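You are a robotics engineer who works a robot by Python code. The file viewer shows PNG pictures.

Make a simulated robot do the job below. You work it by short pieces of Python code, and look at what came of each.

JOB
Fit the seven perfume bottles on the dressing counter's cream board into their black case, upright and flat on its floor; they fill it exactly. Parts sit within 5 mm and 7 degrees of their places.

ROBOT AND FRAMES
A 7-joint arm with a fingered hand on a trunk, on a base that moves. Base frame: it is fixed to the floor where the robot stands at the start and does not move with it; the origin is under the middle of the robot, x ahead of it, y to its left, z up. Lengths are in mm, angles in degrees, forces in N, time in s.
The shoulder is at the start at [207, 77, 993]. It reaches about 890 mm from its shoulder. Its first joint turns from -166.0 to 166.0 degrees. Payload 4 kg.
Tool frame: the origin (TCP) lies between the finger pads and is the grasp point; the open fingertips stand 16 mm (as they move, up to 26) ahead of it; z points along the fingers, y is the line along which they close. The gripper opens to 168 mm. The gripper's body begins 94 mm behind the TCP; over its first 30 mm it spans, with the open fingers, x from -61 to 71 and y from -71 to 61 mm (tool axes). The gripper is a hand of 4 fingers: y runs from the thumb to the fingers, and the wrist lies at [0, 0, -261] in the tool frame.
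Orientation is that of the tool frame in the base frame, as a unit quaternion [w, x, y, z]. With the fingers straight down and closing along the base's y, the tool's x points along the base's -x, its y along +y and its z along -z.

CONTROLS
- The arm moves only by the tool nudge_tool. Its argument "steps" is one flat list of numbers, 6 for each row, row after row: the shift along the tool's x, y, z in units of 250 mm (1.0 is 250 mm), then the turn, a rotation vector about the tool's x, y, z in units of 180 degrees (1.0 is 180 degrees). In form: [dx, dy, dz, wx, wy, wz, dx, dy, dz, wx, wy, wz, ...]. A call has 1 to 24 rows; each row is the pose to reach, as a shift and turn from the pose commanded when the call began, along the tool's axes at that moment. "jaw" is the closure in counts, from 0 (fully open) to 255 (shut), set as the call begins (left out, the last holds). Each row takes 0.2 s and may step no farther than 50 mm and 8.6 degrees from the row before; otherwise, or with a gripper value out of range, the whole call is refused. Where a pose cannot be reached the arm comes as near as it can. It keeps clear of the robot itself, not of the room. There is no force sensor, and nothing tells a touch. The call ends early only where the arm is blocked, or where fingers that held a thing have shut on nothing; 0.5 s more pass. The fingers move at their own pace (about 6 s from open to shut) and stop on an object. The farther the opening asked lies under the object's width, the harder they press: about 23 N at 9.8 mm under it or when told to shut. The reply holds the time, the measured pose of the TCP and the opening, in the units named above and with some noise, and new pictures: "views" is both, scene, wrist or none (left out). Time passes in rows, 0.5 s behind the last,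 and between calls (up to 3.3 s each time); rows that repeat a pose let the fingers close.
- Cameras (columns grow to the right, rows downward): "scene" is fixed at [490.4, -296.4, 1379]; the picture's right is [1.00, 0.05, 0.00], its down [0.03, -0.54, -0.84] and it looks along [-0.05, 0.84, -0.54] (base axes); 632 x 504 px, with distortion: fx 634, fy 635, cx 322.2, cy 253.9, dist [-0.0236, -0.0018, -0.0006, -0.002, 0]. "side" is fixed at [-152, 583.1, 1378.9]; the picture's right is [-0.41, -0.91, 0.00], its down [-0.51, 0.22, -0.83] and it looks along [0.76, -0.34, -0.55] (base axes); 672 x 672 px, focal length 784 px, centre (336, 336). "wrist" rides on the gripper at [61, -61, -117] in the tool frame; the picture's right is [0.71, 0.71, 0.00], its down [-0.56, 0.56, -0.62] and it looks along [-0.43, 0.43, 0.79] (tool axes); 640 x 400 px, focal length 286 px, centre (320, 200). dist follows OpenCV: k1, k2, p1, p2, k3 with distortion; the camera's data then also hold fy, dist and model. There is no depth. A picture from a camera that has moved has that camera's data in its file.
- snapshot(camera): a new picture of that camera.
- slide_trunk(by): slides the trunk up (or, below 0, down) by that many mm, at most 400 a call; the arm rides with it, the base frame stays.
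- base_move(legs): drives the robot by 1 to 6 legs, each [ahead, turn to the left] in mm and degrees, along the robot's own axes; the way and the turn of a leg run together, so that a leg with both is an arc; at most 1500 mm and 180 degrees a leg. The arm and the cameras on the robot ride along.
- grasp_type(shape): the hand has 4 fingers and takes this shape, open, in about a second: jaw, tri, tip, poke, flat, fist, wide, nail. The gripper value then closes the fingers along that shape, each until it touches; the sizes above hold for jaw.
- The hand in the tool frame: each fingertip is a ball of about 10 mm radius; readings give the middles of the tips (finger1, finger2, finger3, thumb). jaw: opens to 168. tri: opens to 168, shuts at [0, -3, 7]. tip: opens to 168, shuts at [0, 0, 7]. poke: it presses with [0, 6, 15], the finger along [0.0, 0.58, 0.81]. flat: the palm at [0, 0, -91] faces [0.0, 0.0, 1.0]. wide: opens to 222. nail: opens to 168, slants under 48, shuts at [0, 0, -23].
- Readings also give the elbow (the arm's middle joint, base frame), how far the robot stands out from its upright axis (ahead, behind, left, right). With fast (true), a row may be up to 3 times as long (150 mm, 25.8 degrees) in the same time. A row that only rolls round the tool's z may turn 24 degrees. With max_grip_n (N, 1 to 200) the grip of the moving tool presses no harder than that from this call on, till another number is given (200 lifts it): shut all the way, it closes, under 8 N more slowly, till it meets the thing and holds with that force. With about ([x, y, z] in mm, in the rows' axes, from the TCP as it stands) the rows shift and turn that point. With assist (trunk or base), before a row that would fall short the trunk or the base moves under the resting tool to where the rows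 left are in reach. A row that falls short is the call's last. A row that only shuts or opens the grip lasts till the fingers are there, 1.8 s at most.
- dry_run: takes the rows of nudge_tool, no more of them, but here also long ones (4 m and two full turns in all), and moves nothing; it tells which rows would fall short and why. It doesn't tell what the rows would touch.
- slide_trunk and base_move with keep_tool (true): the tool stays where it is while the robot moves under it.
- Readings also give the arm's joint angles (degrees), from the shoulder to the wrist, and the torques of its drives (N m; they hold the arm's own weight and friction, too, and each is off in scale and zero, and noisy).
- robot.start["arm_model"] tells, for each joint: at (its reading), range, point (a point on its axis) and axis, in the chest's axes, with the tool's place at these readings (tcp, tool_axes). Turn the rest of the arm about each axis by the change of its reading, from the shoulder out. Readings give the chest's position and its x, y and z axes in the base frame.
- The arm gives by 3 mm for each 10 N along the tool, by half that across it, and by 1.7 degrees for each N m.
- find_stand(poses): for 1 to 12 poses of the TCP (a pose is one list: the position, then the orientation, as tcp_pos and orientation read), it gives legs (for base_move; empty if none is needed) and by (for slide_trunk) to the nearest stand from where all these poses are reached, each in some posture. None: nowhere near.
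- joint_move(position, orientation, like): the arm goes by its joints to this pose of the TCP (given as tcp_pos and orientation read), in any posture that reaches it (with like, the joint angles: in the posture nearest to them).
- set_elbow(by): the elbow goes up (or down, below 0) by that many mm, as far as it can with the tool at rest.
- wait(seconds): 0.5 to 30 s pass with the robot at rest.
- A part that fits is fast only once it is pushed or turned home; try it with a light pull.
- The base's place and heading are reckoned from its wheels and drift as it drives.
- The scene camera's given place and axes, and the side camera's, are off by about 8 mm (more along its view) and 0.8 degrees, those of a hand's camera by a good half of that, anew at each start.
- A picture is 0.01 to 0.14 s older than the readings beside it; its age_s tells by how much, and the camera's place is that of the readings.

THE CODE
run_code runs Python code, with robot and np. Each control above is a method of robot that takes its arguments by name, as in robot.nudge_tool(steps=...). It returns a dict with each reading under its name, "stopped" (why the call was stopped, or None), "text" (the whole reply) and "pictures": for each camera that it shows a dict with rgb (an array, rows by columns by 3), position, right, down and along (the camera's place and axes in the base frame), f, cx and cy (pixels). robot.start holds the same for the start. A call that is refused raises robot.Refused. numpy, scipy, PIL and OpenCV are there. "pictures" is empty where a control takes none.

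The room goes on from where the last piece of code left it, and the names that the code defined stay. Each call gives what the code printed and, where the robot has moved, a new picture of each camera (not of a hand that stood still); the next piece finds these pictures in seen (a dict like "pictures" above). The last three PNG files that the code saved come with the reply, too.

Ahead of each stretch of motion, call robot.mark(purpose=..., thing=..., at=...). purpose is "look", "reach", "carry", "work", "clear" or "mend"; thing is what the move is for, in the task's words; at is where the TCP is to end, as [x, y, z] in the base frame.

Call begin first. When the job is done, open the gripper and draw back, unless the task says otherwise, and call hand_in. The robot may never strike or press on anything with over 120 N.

Request:
begin()

```text
The code runs in /workdir/runs/start0.
time_s: 0.0
tcp_pos: [222.5, 352.2, 1116.1]
orientation: [-0.002, 0.001, 1.0, 0.0]
gripper_width: 167.8
shape: jaw
fingertips: [[92.6, -0.1, 6.6], [0.1, 93.2, 7.1], [-93.0, -0.3, 7.1], [-0.2, -92.8, 6.5]]
joint angles: [-29.3, -51.8, -8.9, 98.0, -34.1, 91.0, 25.1]
joint torques: [-0.08, 0.11, -6.18, -6.07, -0.1, 0.07, 0.03]
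elbow: [202.6, 74.8, 1334.8]
trunk travel left (down, up): [-556.0, 34.0]
robot x, y, heading: [-0.1, -2.8, -0.3]
stands out: [327.0, 255.0, 458.0, 267.0]
chest position: [14.7, 0.6, 1075.4]
chest axes: [[0.9999, 0.0002, -0.0129], [-0.0002, 1.0, -0.0002], [0.0129, 0.0002, 0.9999]]
at 0 s; pictures: scene, wrist, side
```

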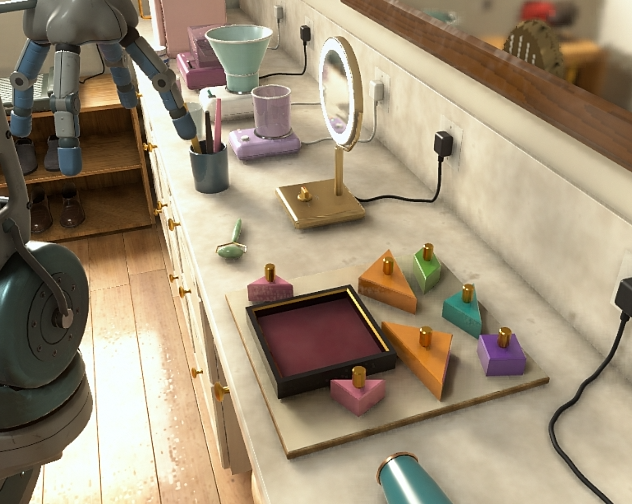

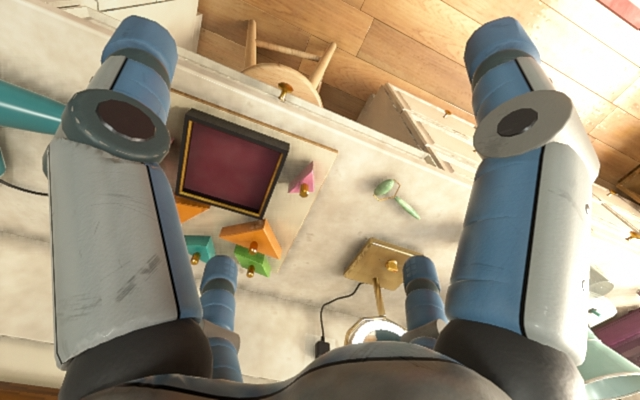

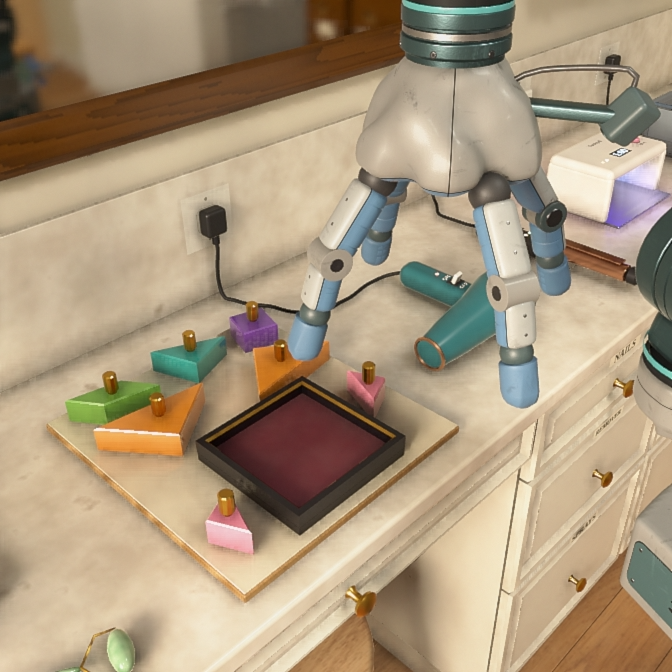

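```python
import numpy as np, cv2, json
from PIL import Image
S=robot.start
print({k:(v if k not in('pictures','text') else None) for k,v in S.items()})
for k,p in S['pictures'].items():
    print(k,{a:(b if a!='rgb' else b.shape) for a,b in p.items()})
    Image.fromarray(p['rgb']).save(f's_{k}.png')
def crop(img,box,sc,name):
    x0,y0,x1,y1=box
    im=cv2.resize(img[y0:y1,x0:x1],None,fx=sc,fy=sc,interpolation=cv2.INTER_CUBIC)
    Image.fromarray(im).save(name)
crop(S['pictures']['scene']['rgb'],(210,220,570,470),4,'c1.png')
crop(S['pictures']['side']['rgb'],(30,280,480,620),3,'c2.png')
crop(S['pictures']['wrist']['rgb'],(150,80,370,300),5,'c3.png')
```

```text
{'stopped': None, 'text': None, 'time_s': 0.0, 'tcp_pos': [222.5, 352.2, 1116.1], 'orientation': [-0.002, 0.001, 1.0, 0.0], 'gripper_width': 167.8, 'shape': 'jaw', 'fingertips': [[92.6, -0.1, 6.6], [0.1, 93.2, 7.1], [-93.0, -0.3, 7.1], [-0.2, -92.8, 6.5]], 'joint angles': [-29.3, -51.8, -8.9, 98.0, -34.1, 91.0, 25.1], 'joint torques': [-0.08, 0.11, -6.18, -6.07, -0.1, 0.07, 0.03], 'elbow': [202.6, 74.8, 1334.8], 'trunk travel left (down, up)': [-556.0, 34.0], 'robot x, y, heading': [-0.1, -2.8, -0.3], 'stands out': [327.0, 255.0, 458.0, 267.0], 'chest position': [14.7, 0.6, 1075.4], 'chest axes': [[0.9999, 0.0002, -0.0129], [-0.0002, 1.0, -0.0002], [0.0129, 0.0002, 0.9999]], 'pictures': None, 'arm_model': {'at': [-29.31, -51.76, -8.91, 97.98, -34.07, 90.98, 25.13], 'range': [[-164.0, 164.0], [-135.0, 135.0], [-84.0, 118.0], [2.0, 147.0], [-84.0, 84.0], [-115.0, 115.0], [-172.0, 172.0]], 'point': [[48.3, -0.2, -161.5], [192.0, 81.1, -79.7], [191.0, 81.1, 0.1], [186.8, 76.0, 264.8], [219.0, 284.3, 304.6], [187.2, 352.1, 305.2], [188.7, 352.1, 235.2]], 'axis': [[0.0129, 0.0002, -0.9999], [0.0129, 0.0002, -0.9999],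 [-0.9878, 0.1551, -0.0127], [-0.9878, 0.1551, -0.0127], [0.0154, 0.0163, -0.9997], [-0.9051, -0.4248, -0.0209], [0.0226, 0.0009, -0.9997]], 'slides': [False, False, False, False, False, False, False], 'tcp': [193.1, 352.3, 44.5], 'tool_axes': [[-0.9997, -0.0002, -0.0226], [-0.0002, 1.0, 0.0009], [0.0226, 0.0009, -0.9997]]}}
scene {'position': array([ 490.4, -296.4, 1379. ]), 'right': array([0.9985, 0.0539, 0.    ]), 'down': array([ 0.0293, -0.5417, -0.8401]), 'along': array([-0.0453,  0.8389, -0.5424]), 'f': 634.0, 'cx': 322.2, 'cy': 253.9, 'fy': 635.0, 'dist': array([-0.0236, -0.0018, -0.0006, -0.002 ,  0.    ]), 'model': 'radial', 'age_s': 0.115, 'rgb': (504, 632, 3)}
wrist {'position': array([ 160.9,  292.8, 1234.1]), 'right': array([-0.7082,  0.706 ,  0.0039]), 'down': array([0.5592, 0.5575, 0.6137]), 'along': array([ 0.4309,  0.4368, -0.7896]), 'f': 286.2, 'cx': 320.0, 'cy': 200.0, 'age_s': 0.045, 'rgb': (400, 640, 3)}
side {'position': array([-152. ,  583.1, 1378.9]), 'right': array([-0.4054, -0.9141,  0.    ]), 'down': array([-0.5071,  0.2249, -0.832 ]), 'along': array([ 0.7606, -0.3373, -0.5547]), 'f': 783.5, 'cx': 336.0, 'cy': 336.0, 'age_s': 0.117, 'rgb': (672, 672, 3)}
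at 0 s; pictures: c1.png, c2.png, c3.png
```

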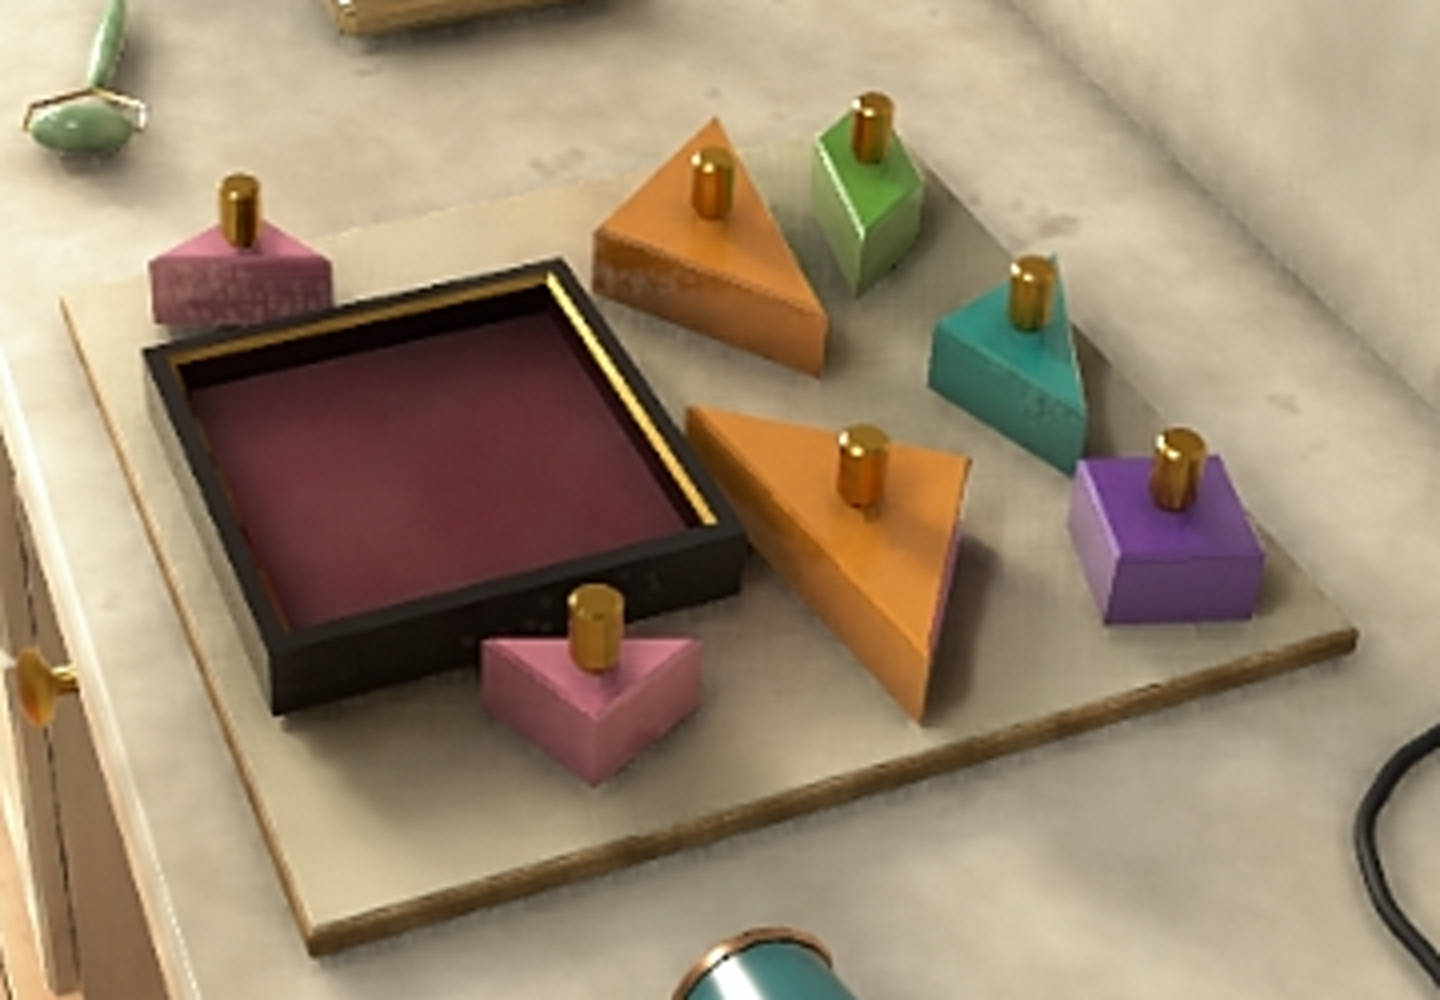

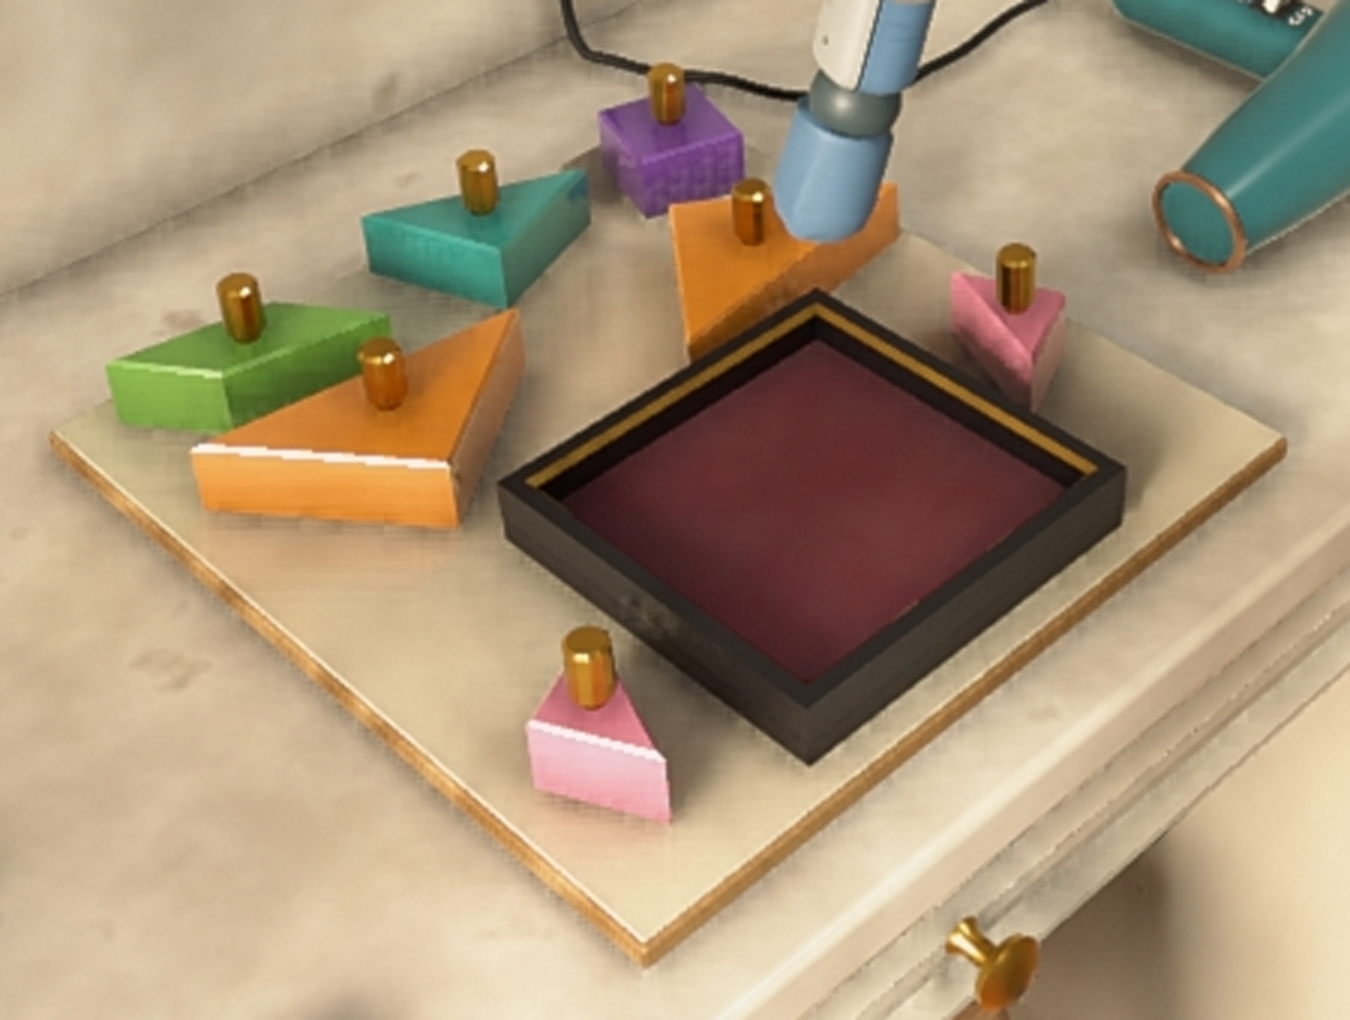

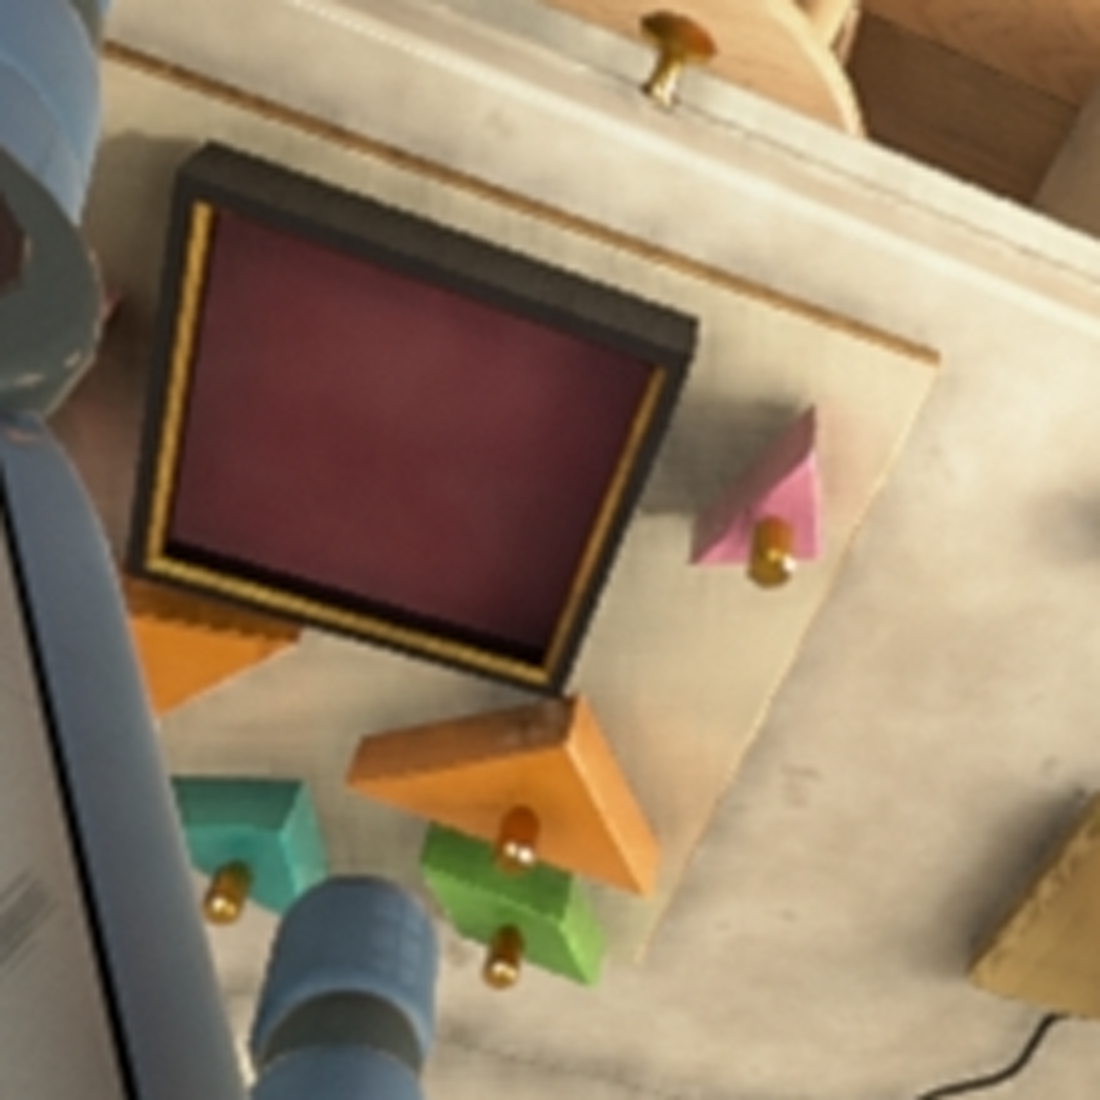

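```python
import time
def snap(cam,n=1):
    ps=[robot.snapshot(camera=cam)['pictures'][cam] for i in range(n)]
    p=dict(ps[-1]); p['rgb']=np.mean([q['rgb'].astype(np.float32) for q in ps],0).round().astype(np.uint8)
    for k in('position','right','down','along'): p[k]=np.mean([q[k] for q in ps],0)
    p['all']=ps
    return p
t=time.time()
r=robot.snapshot(camera='wrist'); print({k:v for k,v in r.items() if k!='pictures'})
P0={c:snap(c,6) for c in('scene','side','wrist')}
print(time.time()-t)
for c in P0:
    print(c,[q['position'] for q in P0[c]['all']], np.std([q['rgb'].astype(float) for q in P0[c]['all']],0).mean())
crop(P0['scene']['rgb'],(210,220,570,470),4,'c1.png')
crop(P0['side']['rgb'],(30,280,480,620),3,'c2.png')
crop(P0['wrist']['rgb'],(150,80,370,300),5,'c3.png')
```

```text
{'stopped': None, 'text': 'taken', 'taken': ''}
11.13737154006958
scene [array([ 490.4, -296.4, 1379. ]), array([ 490.4, -296.4, 1379. ]), array([ 490.4, -296.4, 1379. ]), array([ 490.4, -296.4, 1379. ]), array([ 490.4, -296.4, 1379. ]), array([ 490.4, -296.4, 1379. ])] 0.6572569599207723
side [array([-152. ,  583.1, 1378.9]), array([-152. ,  583.1, 1378.9]), array([-152. ,  583.1, 1378.9]), array([-152. ,  583.1, 1378.9]), array([-152. ,  583.1, 1378.9]), array([-152. ,  583.1, 1378.9])] 0.6628686058257551
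wrist [array([ 160.9,  292.8, 1234.1]), array([ 160.9,  292.8, 1234.1]), array([ 160.9,  292.8, 1234.1]), array([ 160.9,  292.8, 1234.1]), array([ 160.9,  292.8, 1234.1]), array([ 160.9,  292.8, 1234.1])] 4.529966362697082
at 0 s; pictures: c1.png, c2.png, c3.png
```

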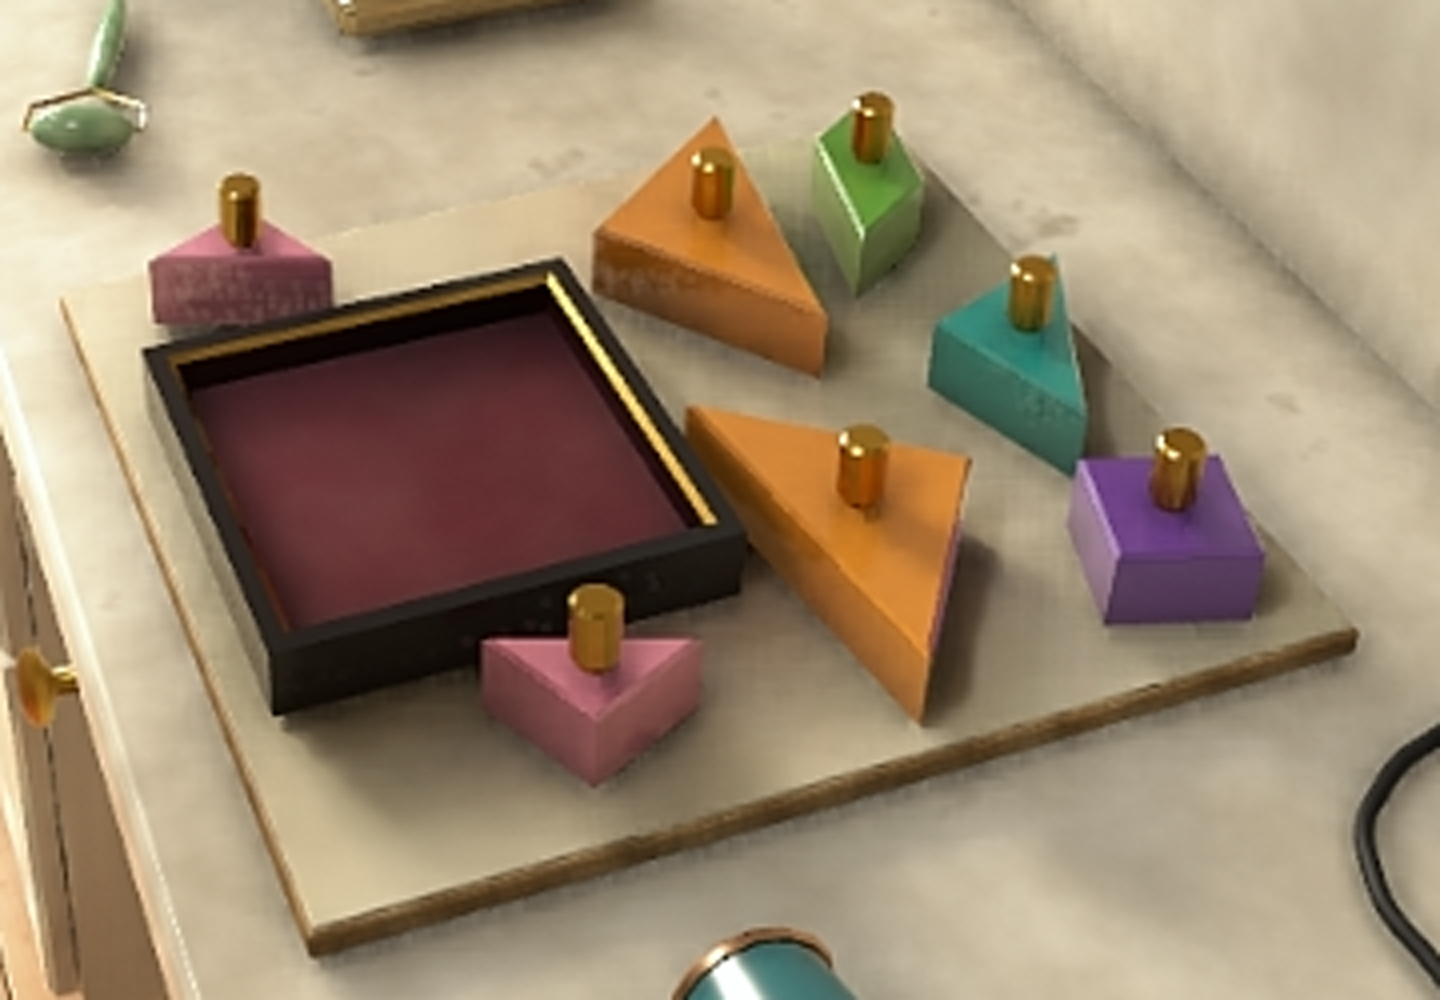

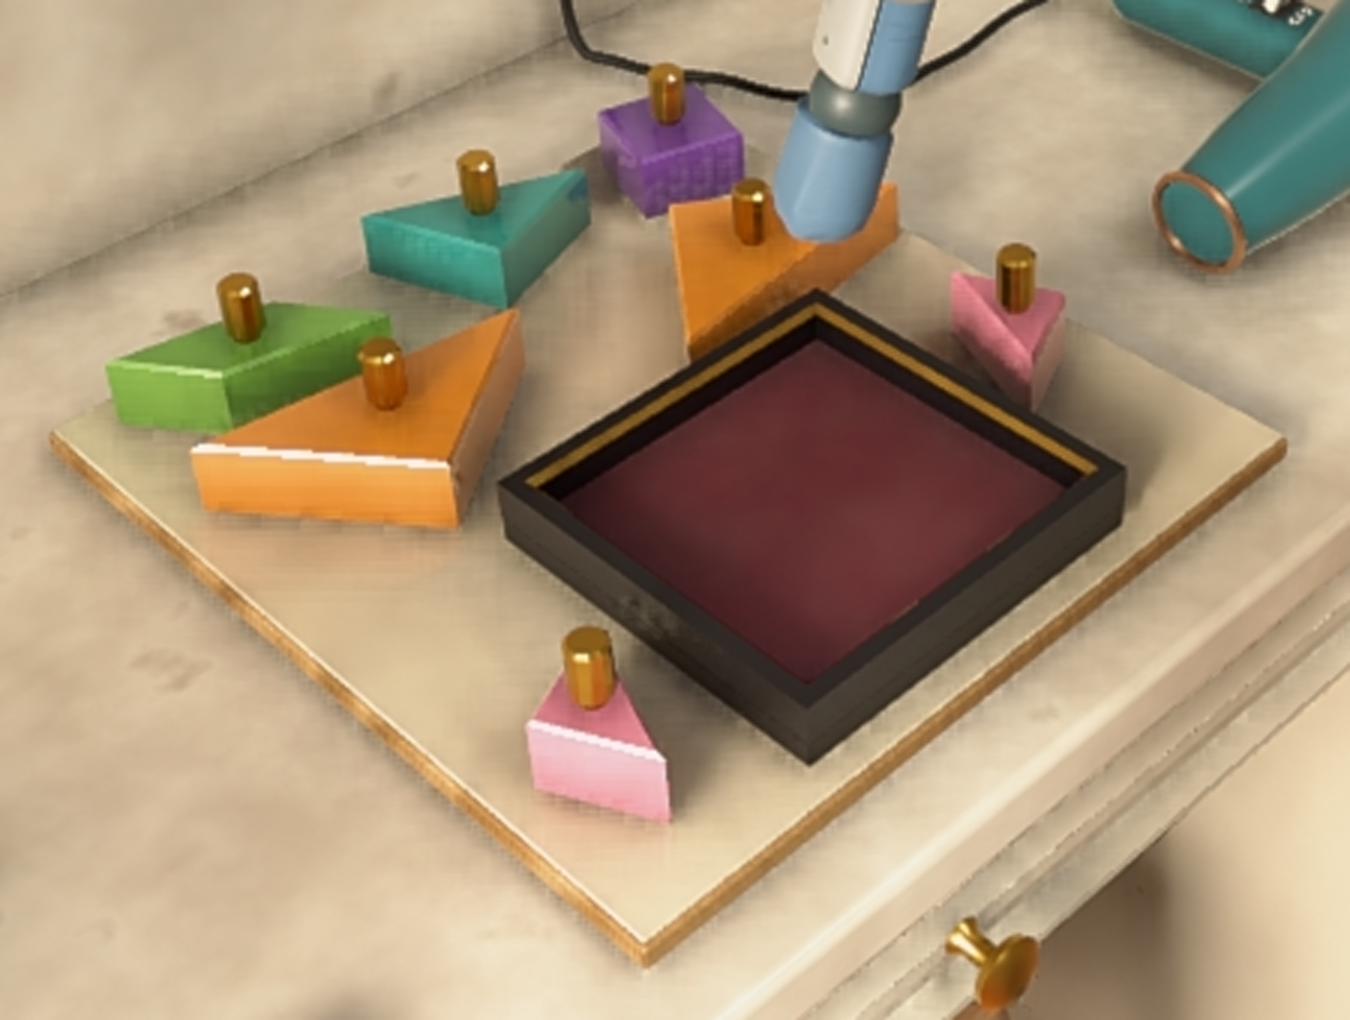

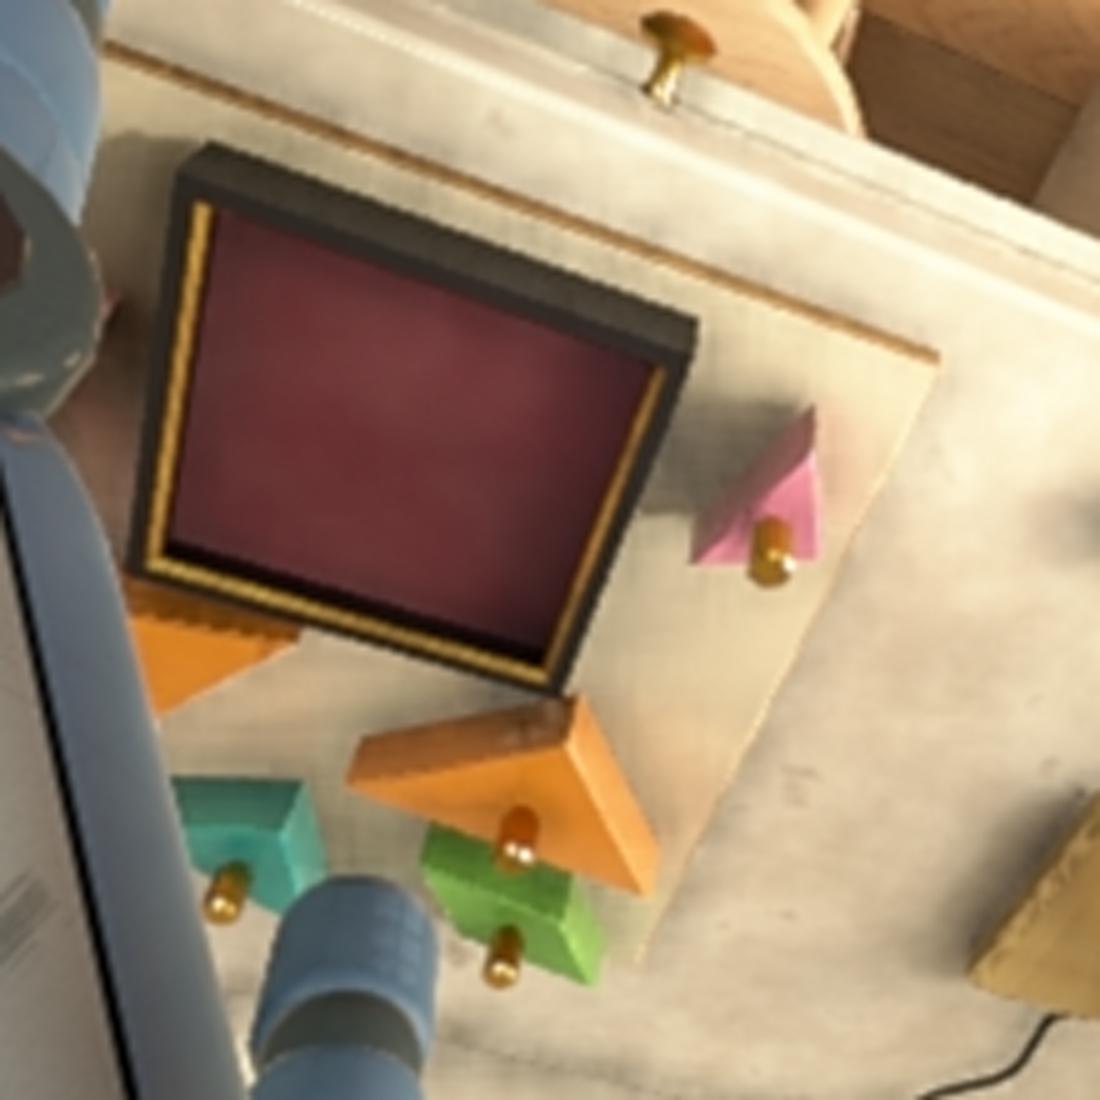

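```python
from scipy.spatial.transform import Rotation as Rot
from scipy.optimize import least_squares
np.set_printoptions(precision=2,suppress=True,linewidth=160)
class Cam:
    def __init__(s,p,d=np.zeros(6)):
        R=np.array([p['right'],p['down'],p['along']],float).T
        U,_,Vt=np.linalg.svd(R); R=U@Vt
        s.t=np.array(p['position'],float)+R@d[:3]
        s.R=R@Rot.from_rotvec(np.radians(d[3:6])).as_matrix()
        s.f=p['f']; s.fy=p.get('fy',p['f']); s.cx=p['cx']; s.cy=p['cy']; s.dist=p.get('dist',None)
    def proj(s,X):
        X=np.asarray(X,float); c=(X-s.t)@s.R
        x=c[...,0]/c[...,2]; y=c[...,1]/c[...,2]
        if s.dist is not None:
            k1,k2,p1,p2,k3=s.dist; r2=x*x+y*y; k=1+k1*r2+k2*r2*r2+k3*r2**3
            x,y=x*k+2*p1*x*y+p2*(r2+2*x*x), y*k+p1*(r2+2*y*y)+2*p2*x*y
        return np.stack([s.f*x+s.cx,s.fy*y+s.cy],-1)
    def ray(s,uv):
        x=(uv[0]-s.cx)/s.f; y=(uv[1]-s.cy)/s.fy
        if s.dist is not None:
            x,y=cv2.undistortPoints(np.array([[[x,y]]],float),np.eye(3),np.array(s.dist))[0,0]
        d=s.R@np.array([x,y,1.]); return d/np.linalg.norm(d)
    def onz(s,uv,z):
        d=s.ray(uv); return s.t+d*(z-s.t[2])/d[2]
def tri(obs):
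    A=np.zeros((3,3));b=np.zeros(3)
    for c,uv in obs:
        d=c.ray(uv);M=np.eye(3)-np.outer(d,d);A+=M;b+=M@c.t
    X=np.linalg.solve(A,b)
    return X,[c.proj(X)-uv for c,uv in obs]
sc_=lambda X,Y:np.array([210+X/4,220+Y/4]); sd_=lambda X,Y:np.array([30+X/3,280+Y/3]); wr_=lambda X,Y:np.array([150+X/5,80+Y/5])
pts={
'bA':[(313,935),(1286,440),None],'bB':[(1357,628),None,None],'bC':[None,(50,434),(637,962)],'bD':[(61,298),(645,948),(940,362)],
'ca':[(275,653),(1127,467),(178,178)],'cb':[(747,535),(817,288),(128,572)],'cc':[(559,256),(498,483),(560,698)],'cd':[(142,350),(808,706),(694,357)],
'ca0':[(277,716),(1123,522),(210,142)],'cd0':[None,(810,766),(699,319)],
'L1r':[(594,233),(452,466),(567,742)],'L1a':[(827,314),(518,309),(347,783)],'L1b':[(716,117),(192,449),(648,897)],
'L1r0':[(595,290),(457,527),(577,695)],
'L2r':[(971,458),(670,205),None],'L2a':[(686,406),(686,345),(300,637)],'L2b':[(927,655),(896,183),None],
'Mr':[(935,325),(502,251),(280,830)],'Ma':[(1086,415),(586,168),None],'Mb':[(1055,252),(362,217),None],
'S1a':[(150,263),(665,757),(815,455)],'S1r':[None,(528,722),(820,557)],'S1b':[(332,262),None,(697,565)],
'S2r':[(596,718),(1064,294),None],'S2a':[(481,640),(1030,357),None],'S2b':[(702,640),(950,273),None],
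'Q1':[(1077,459),(642,157),None],'Q2':[(1221,455),(598,113),None],'Q3':[(1265,553),(699,87),None],'Q4':[(1115,559),(744,135),None],
'P1':[(862,232),(389,315),(420,865)],'P2':[(815,143),(224,375),(560,918)],'P3':[(924,181),(281,301),None],'P4':[None,(107,363),(594,985)],
}
cams0=[Cam(P0[c]) for c in('scene','side','wrist')]
fs=[sc_,sd_,wr_]
X0={}
for k,v in pts.items():
    obs=[(c,f(*p)) for c,f,p in zip(cams0,fs,v) if p]
    if len(obs)>1:
        X,e=tri(obs);X0[k]=X;print(k,X,np.array(e).ravel())
```

```text
bA [422.87 178.66 797.66] [-3.07  2.48 -3.18 -2.24]
bC [609.98 607.12 806.04] [-2.19 -4.39  0.73 -2.36]
bD [299.38 477.13 800.04] [-0.33 -0.22 -5.37 -3.85 -0.02 -3.46]
ca [405.67 262.63 828.23] [-1.32  0.06 -7.13 -3.04 -1.67 -5.04]
cb [550.36 322.81 827.75] [-2.23  0.76 -5.86 -2.95 -1.74 -2.86]
cc [487.15 467.77 830.77] [-1.93  1.39 -5.23 -4.81 -0.33 -2.24]
cd [342.95 407.55 830.35] [-0.75 -0.17 -5.87 -3.63 -0.48 -3.85]
ca0 [405.42 262.43 801.63] [-1.22  0.03 -6.6  -2.62 -1.59 -4.49]
cd0 [341.05 407.54 806.16] [-5.05 -4.45  0.53 -3.96]
L1r [500.13 481.16 833.21] [-1.78  0.85 -5.66 -4.89 -0.56 -2.83]
L1a [582.34 434.84 831.61] [-2.89  1.91 -5.97 -4.37 -1.24 -2.  ]
L1b [548.23 562.88 832.68] [-1.82  1.66 -4.83 -5.46 -0.13 -1.94]
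L1r0 [501.12 482.38 804.92] [-1.93  1.4  -5.69 -5.51 -0.2  -2.59]
L2r [624.61 355.08 831.17] [-2.9   3.55 -3.15 -3.75]
L2a [531.77 382.36 831.18] [-2.26  1.2  -5.01 -2.9  -1.26 -1.82]
L2b [600.89 263.42 830.95] [-3.06  3.44 -3.01 -3.23]
Mr [621.   429.82 832.9 ] [-2.31  1.43 -5.36 -4.53 -0.85 -2.45]
Ma [665.87 378.57 831.38] [-3.    3.84 -3.22 -4.08]
Mb [669.16 473.31 831.2 ] [-2.76  3.77 -3.38 -4.48]
S1a [338.98 456.52 833.88] [-0.39 -0.79 -6.54 -4.36 -0.47 -4.74]
S1r [367.13 488.83 835.62] [-3.76 -4.32  0.59 -3.05]
S1b [406.83 466.13 830.08] [ 0.67 -0.78  0.07 -0.87]
S2r [501.84 234.32 830.5 ] [-2.74  2.68 -2.84 -2.54]
S2a [467.81 264.67 832.17] [-1.77  1.69 -1.97 -1.73]
S2b [533.86 268.7  829.78] [-2.66  2.78 -2.8  -2.74]
Q1 [659.76 354.87 833.08] [-2.51  3.17 -2.64 -3.27]
Q2 [707.62 360.37 830.49] [-3.19  4.15 -3.21 -4.19]
Q3 [711.6  312.47 830.15] [-3.7   4.66 -3.45 -4.42]
Q4 [664.12 308.18 830.47] [-3.31  4.04 -3.24 -3.91]
P1 [598.1  481.6  834.14] [-3.    2.43 -6.21 -5.75 -0.8  -2.12]
P2 [586.06 545.09 832.72] [-2.16  1.92 -4.89 -5.03 -0.42 -1.66]
P3 [624.73 515.54 832.16] [-2.94  4.   -3.98 -5.17]
P4 [602.98 581.27 836.8 ] [-2.06 -4.34  0.79 -2.42]
at 0 s; pictures: none, as the robot has not moved
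```

```python
crop(P0['side']['rgb'],(55,360,215,470),8,'c1.png')
crop(P0['side']['rgb'],(185,430,325,565),8,'c2.png')
crop(P0['scene']['rgb'],(320,310,540,425),6,'c3.png')
names=list(pts)
grp=lambda k:'b' if (k[0]=='b' or k.endswith('0')) else ('c' if k[0]=='c' else 'p')
X0['bB']=cams0[0].onz(sc_(1357,628),800)
def unpack(x):
    d=x[:18].reshape(3,6); z=dict(zip('bcp',x[18:21])); xy=x[21:].reshape(-1,2)
    return d,z,{k:np.r_[xy[i],z[grp(k)]] for i,k in enumerate(names)}
sig=np.array([[4,4,7,.5,.5,.5],[4,4,7,.5,.5,.5],[2.5,2.5,4,.3,.3,.3]])
def res(x):
    d,z,X=unpack(x); cs=[Cam(P0[c],d[i]) for i,c in enumerate(('scene','side','wrist'))]
    r=[(d/sig).ravel()]
    for k,v in pts.items():
        for c,f,p in zip(cs,fs,v):
            if p: r.append((c.proj(X[k])-f(*p))/(0.9 if grp(k)=='p' else 0.4))
    return np.concatenate(r)
x=np.r_[np.zeros(18),802,829,831,np.array([X0[k][:2] for k in names]).ravel()]
o=least_squares(res,x,loss='soft_l1');d0,z0,XB=unpack(o.x)
print(d0,z0,np.sqrt(np.mean(o.fun[18:]**2)))
for k in names:print(k,XB[k])
D=lambda a,b:round(np.linalg.norm(XB[a]-XB[b]),1)
print(D('ca','cb'),D('cb','cc'),D('cc','cd'),D('cd','ca'),D('bA','bB'),D('bC','bD'),D('bA','bD'),D('bB','bC'))
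```

```text
[[ 2.32 -1.71  6.87 -0.25  0.03  0.56]
 [-3.09  1.42 -1.    0.41 -0.32  0.34]
 [-0.87 -1.67 -6.33  0.12  0.01  0.07]] {'b': np.float64(800.1114508598778), 'c': np.float64(828.0169490604268), 'p': np.float64(830.6394082753094)} 0.8641755104242677
bA [426.69 182.33 800.11]
bB [750.69 315.39 800.11]
bC [623.53 613.44 800.11]
bD [301.84 479.89 800.11]
ca [408.5  262.87 828.02]
cb [553.73 323.12 828.02]
cc [492.   469.93 828.02]
cd [346.58 409.18 828.02]
ca0 [408.56 262.55 800.11]
cd0 [347.51 409.14 800.11]
L1r [504.87 483.1  830.64]
L1a [586.75 435.85 830.64]
L1b [553.24 565.94 830.64]
L1r0 [506.75 484.42 800.11]
L2r [629.38 358.7  830.64]
L2a [536.1  383.39 830.64]
L2b [605.11 267.04 830.64]
Mr [626.12 431.09 830.64]
Ma [670.85 382.25 830.64]
Mb [674.49 477.14 830.64]
S1a [342.66 458.16 830.64]
S1r [374.02 492.24 830.64]
S1b [407.92 462.68 830.64]
S2r [505.89 238.   830.64]
S2a [472.16 268.96 830.64]
S2b [537.81 272.19 830.64]
Q1 [664.72 359.23 830.64]
Q2 [712.14 363.8  830.64]
Q3 [715.84 315.78 830.64]
Q4 [668.39 311.61 830.64]
P1 [603.89 483.34 830.64]
P2 [591.47 547.81 830.64]
P3 [630.48 519.51 830.64]
P4 [617.24 587.21 830.64]
157.2 159.3 157.6 158.9 350.3 348.3 322.7 324.0
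at 0 s; pictures: c1.png, c2.png, c3.png
```

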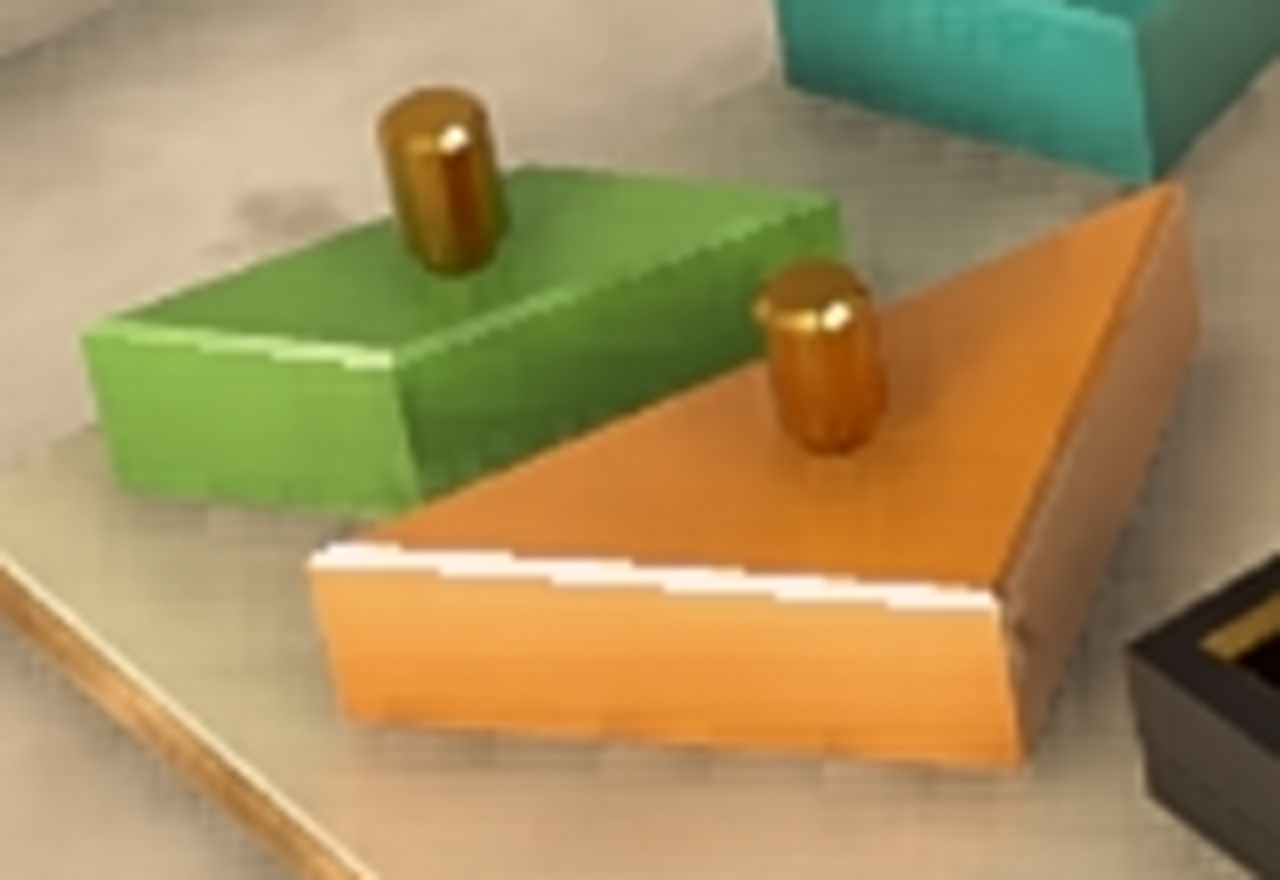

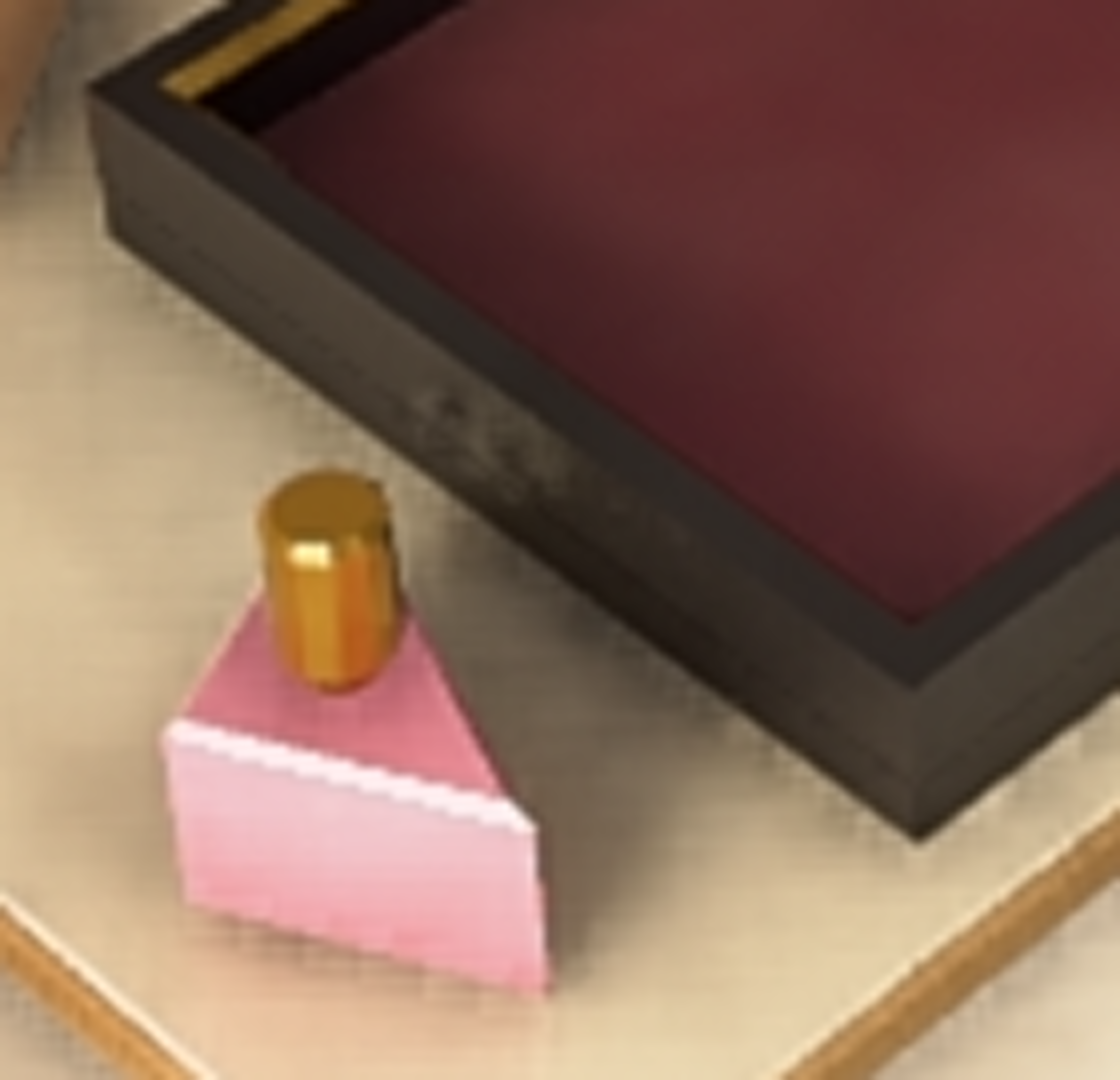

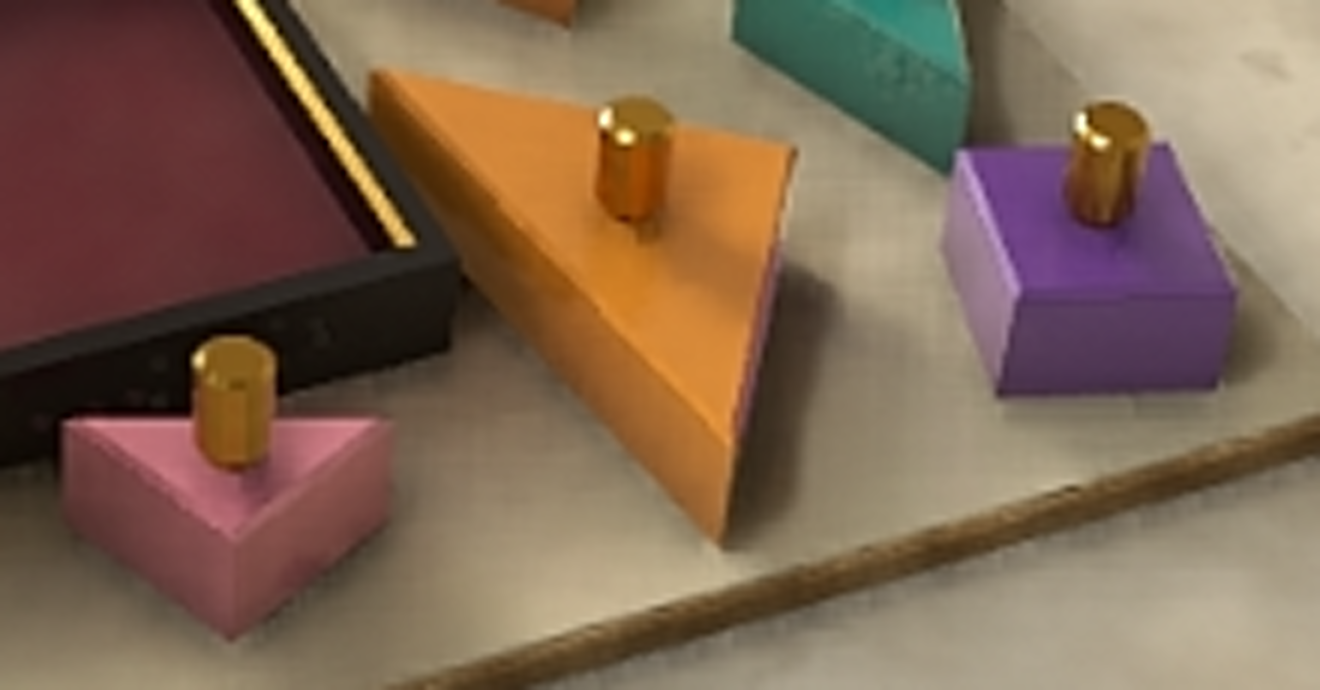

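```python
def Rdown(yaw): # yaw 0: tool x along -x, y along +y
    return Rot.from_euler('z',yaw,degrees=True).as_matrix()@np.diag([-1.,1,-1])
def quat(R):
    q=Rot.from_matrix(R).as_quat(); return [float(q[3]),float(q[0]),float(q[1]),float(q[2])]
def Rq(q): return Rot.from_quat([q[1],q[2],q[3],q[0]]).as_matrix()
cen={'L1':np.mean([XB[k] for k in('L1r','L1a','L1b')],0),'L2':np.mean([XB[k] for k in('L2r','L2a','L2b')],0),'M':np.mean([XB[k] for k in('Mr','Ma','Mb')],0),
'S1':np.mean([XB[k] for k in('S1r','S1a','S1b')],0),'S2':np.mean([XB[k] for k in('S2r','S2a','S2b')],0),'Q':np.mean([XB['Q%d'%i] for i in(1,2,3,4)],0),'P':np.mean([XB['P%d'%i] for i in(1,2,3,4)],0)}
print(cen)
poses=[[float(c[0]),float(c[1]),850.]+quat(Rdown(0)) for c in cen.values()]+[[450,366,900]+quat(Rdown(0))]
r=robot.find_stand(poses=poses);print(r['text'])
for k,c in cen.items():
    d=Rdown(0).T@(np.r_[c[:2],850]-np.array(S['tcp_pos']))/250
    print(k,robot.dry_run(steps=[*map(float,d),0,0,0])['text'])
cw=Cam(P0['wrist'],d0[2]);cs=Cam(P0['scene'],d0[0]);cd=Cam(P0['side'],d0[1])
nt=lambda X:np.array([X[0]*.924+X[1]*.383,-X[0]*.383+X[1]*.924,X[2]])
for uv in[(250,18),(333,42),(386,84),(199,10),(452,170),(197,50)]:print(uv,nt(cw.onz(uv,0)))
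print('knob',nt(tri([(cs,(218,392)),(cd,(365,603)),(cw,(286,87))])[0]))
print('edge',nt(cd.onz((400,545),790)),nt(cs.onz((232,470),0)),nt(cs.onz((165,262),0)))
for k in P0: Image.fromarray(cv2.resize(P0[k]['rgb'],None,fx=2,fy=2,interpolation=cv2.INTER_CUBIC)).save(f'f_{k}.png')
```

```text
{'L1': array([548.29, 494.97, 830.64]), 'L2': array([590.2 , 336.38, 830.64]), 'M': array([657.16, 430.16, 830.64]), 'S1': array([374.87, 471.03, 830.64]), 'S2': array([505.29, 259.71, 830.64]), 'Q': array([690.27, 337.6 , 830.64]), 'P': array([610.77, 534.47, 830.64])}
legs: [[0.0, 45.0], [106.1, 0.0], [0.0, -45.0]]
by: 0.0
L1 every row is in reach
fingertips at the last pose, as now bent (base frame): [[455.0, 496.0, 844.0], [548.0, 589.0, 845.0], [641.0, 496.0, 845.0], [548.0, 403.0, 844.0]]
L2 every row is in reach
fingertips at the last pose, as now bent (base frame): [[497.0, 338.0, 844.0], [590.0, 431.0, 844.0], [683.0, 338.0, 845.0], [590.0, 245.0, 844.0]]
M would fall short: row 1 (row 1: the arm can't take that pose from this posture; short by 22.0 mm and 0.0 degrees; no clear posture reaches the last pose from here; it does with the base 100.0 mm ahead and 0.0 to the left; it does with the tool turned by [15.0, 0.0, 0.0] degrees about the base axes; with assist the robot looks for a place from which the rows are in reach)
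fingertips at the last pose, as now bent (base frame): [[564.0, 432.0, 844.0], [657.0, 525.0, 845.0], [750.0, 432.0, 845.0], [657.0, 339.0, 844.0]]
S1 every row is in reach
fingertips at the last pose, as now bent (base frame): [[281.0, 472.0, 843.0], [374.0, 565.0, 844.0], [467.0, 472.0, 844.0], [374.0, 379.0, 843.0]]
S2 every row is in reach
fingertips at the last pose, as now bent (base frame): [[412.0, 261.0, 843.0], [505.0, 354.0, 844.0], [598.0, 261.0, 844.0], [505.0, 168.0, 843.0]]
Q every row is in reach
fingertips at the last pose, as now bent (base frame): [[597.0, 339.0, 844.0], [690.0, 432.0, 845.0], [783.0, 339.0, 845.0], [690.0, 246.0, 844.0]]
P would fall short: row 1 (row 1: the arm can't take that pose from this posture; short by 64.0 mm and 0.0 degrees; no clear posture reaches the last pose from here; it does with the base 100.0 mm ahead and 0.0 to the left; it does with the tool turned by [11.0, -11.0, 0.0] degrees about the base axes; with assist the robot looks for a place from which the rows are in reach)
fingertips at the last pose, as now bent (base frame): [[517.0, 536.0, 844.0], [610.0, 629.0, 845.0], [703.0, 536.0, 845.0], [610.0, 443.0, 845.0]]
(250, 18) [457.83  18.6    0.  ]
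(333, 42) [412.64 331.42   0.  ]
(386, 84) [469.76 599.06   0.  ]
(199, 10) [ 504.19 -157.23    0.  ]
(452, 170) [ 707.01 1124.65    0.  ]
(197, 50) [ 639.9  -145.63    0.  ]
knob [419.74 211.09 716.43]
edge [405.03 180.55 790.  ] [476.2  642.98   0.  ] [ 451.19 1695.91    0.  ]
at 0 s; pictures: scene, wrist, side, f_scene.png, f_side.png, f_wrist.png
```

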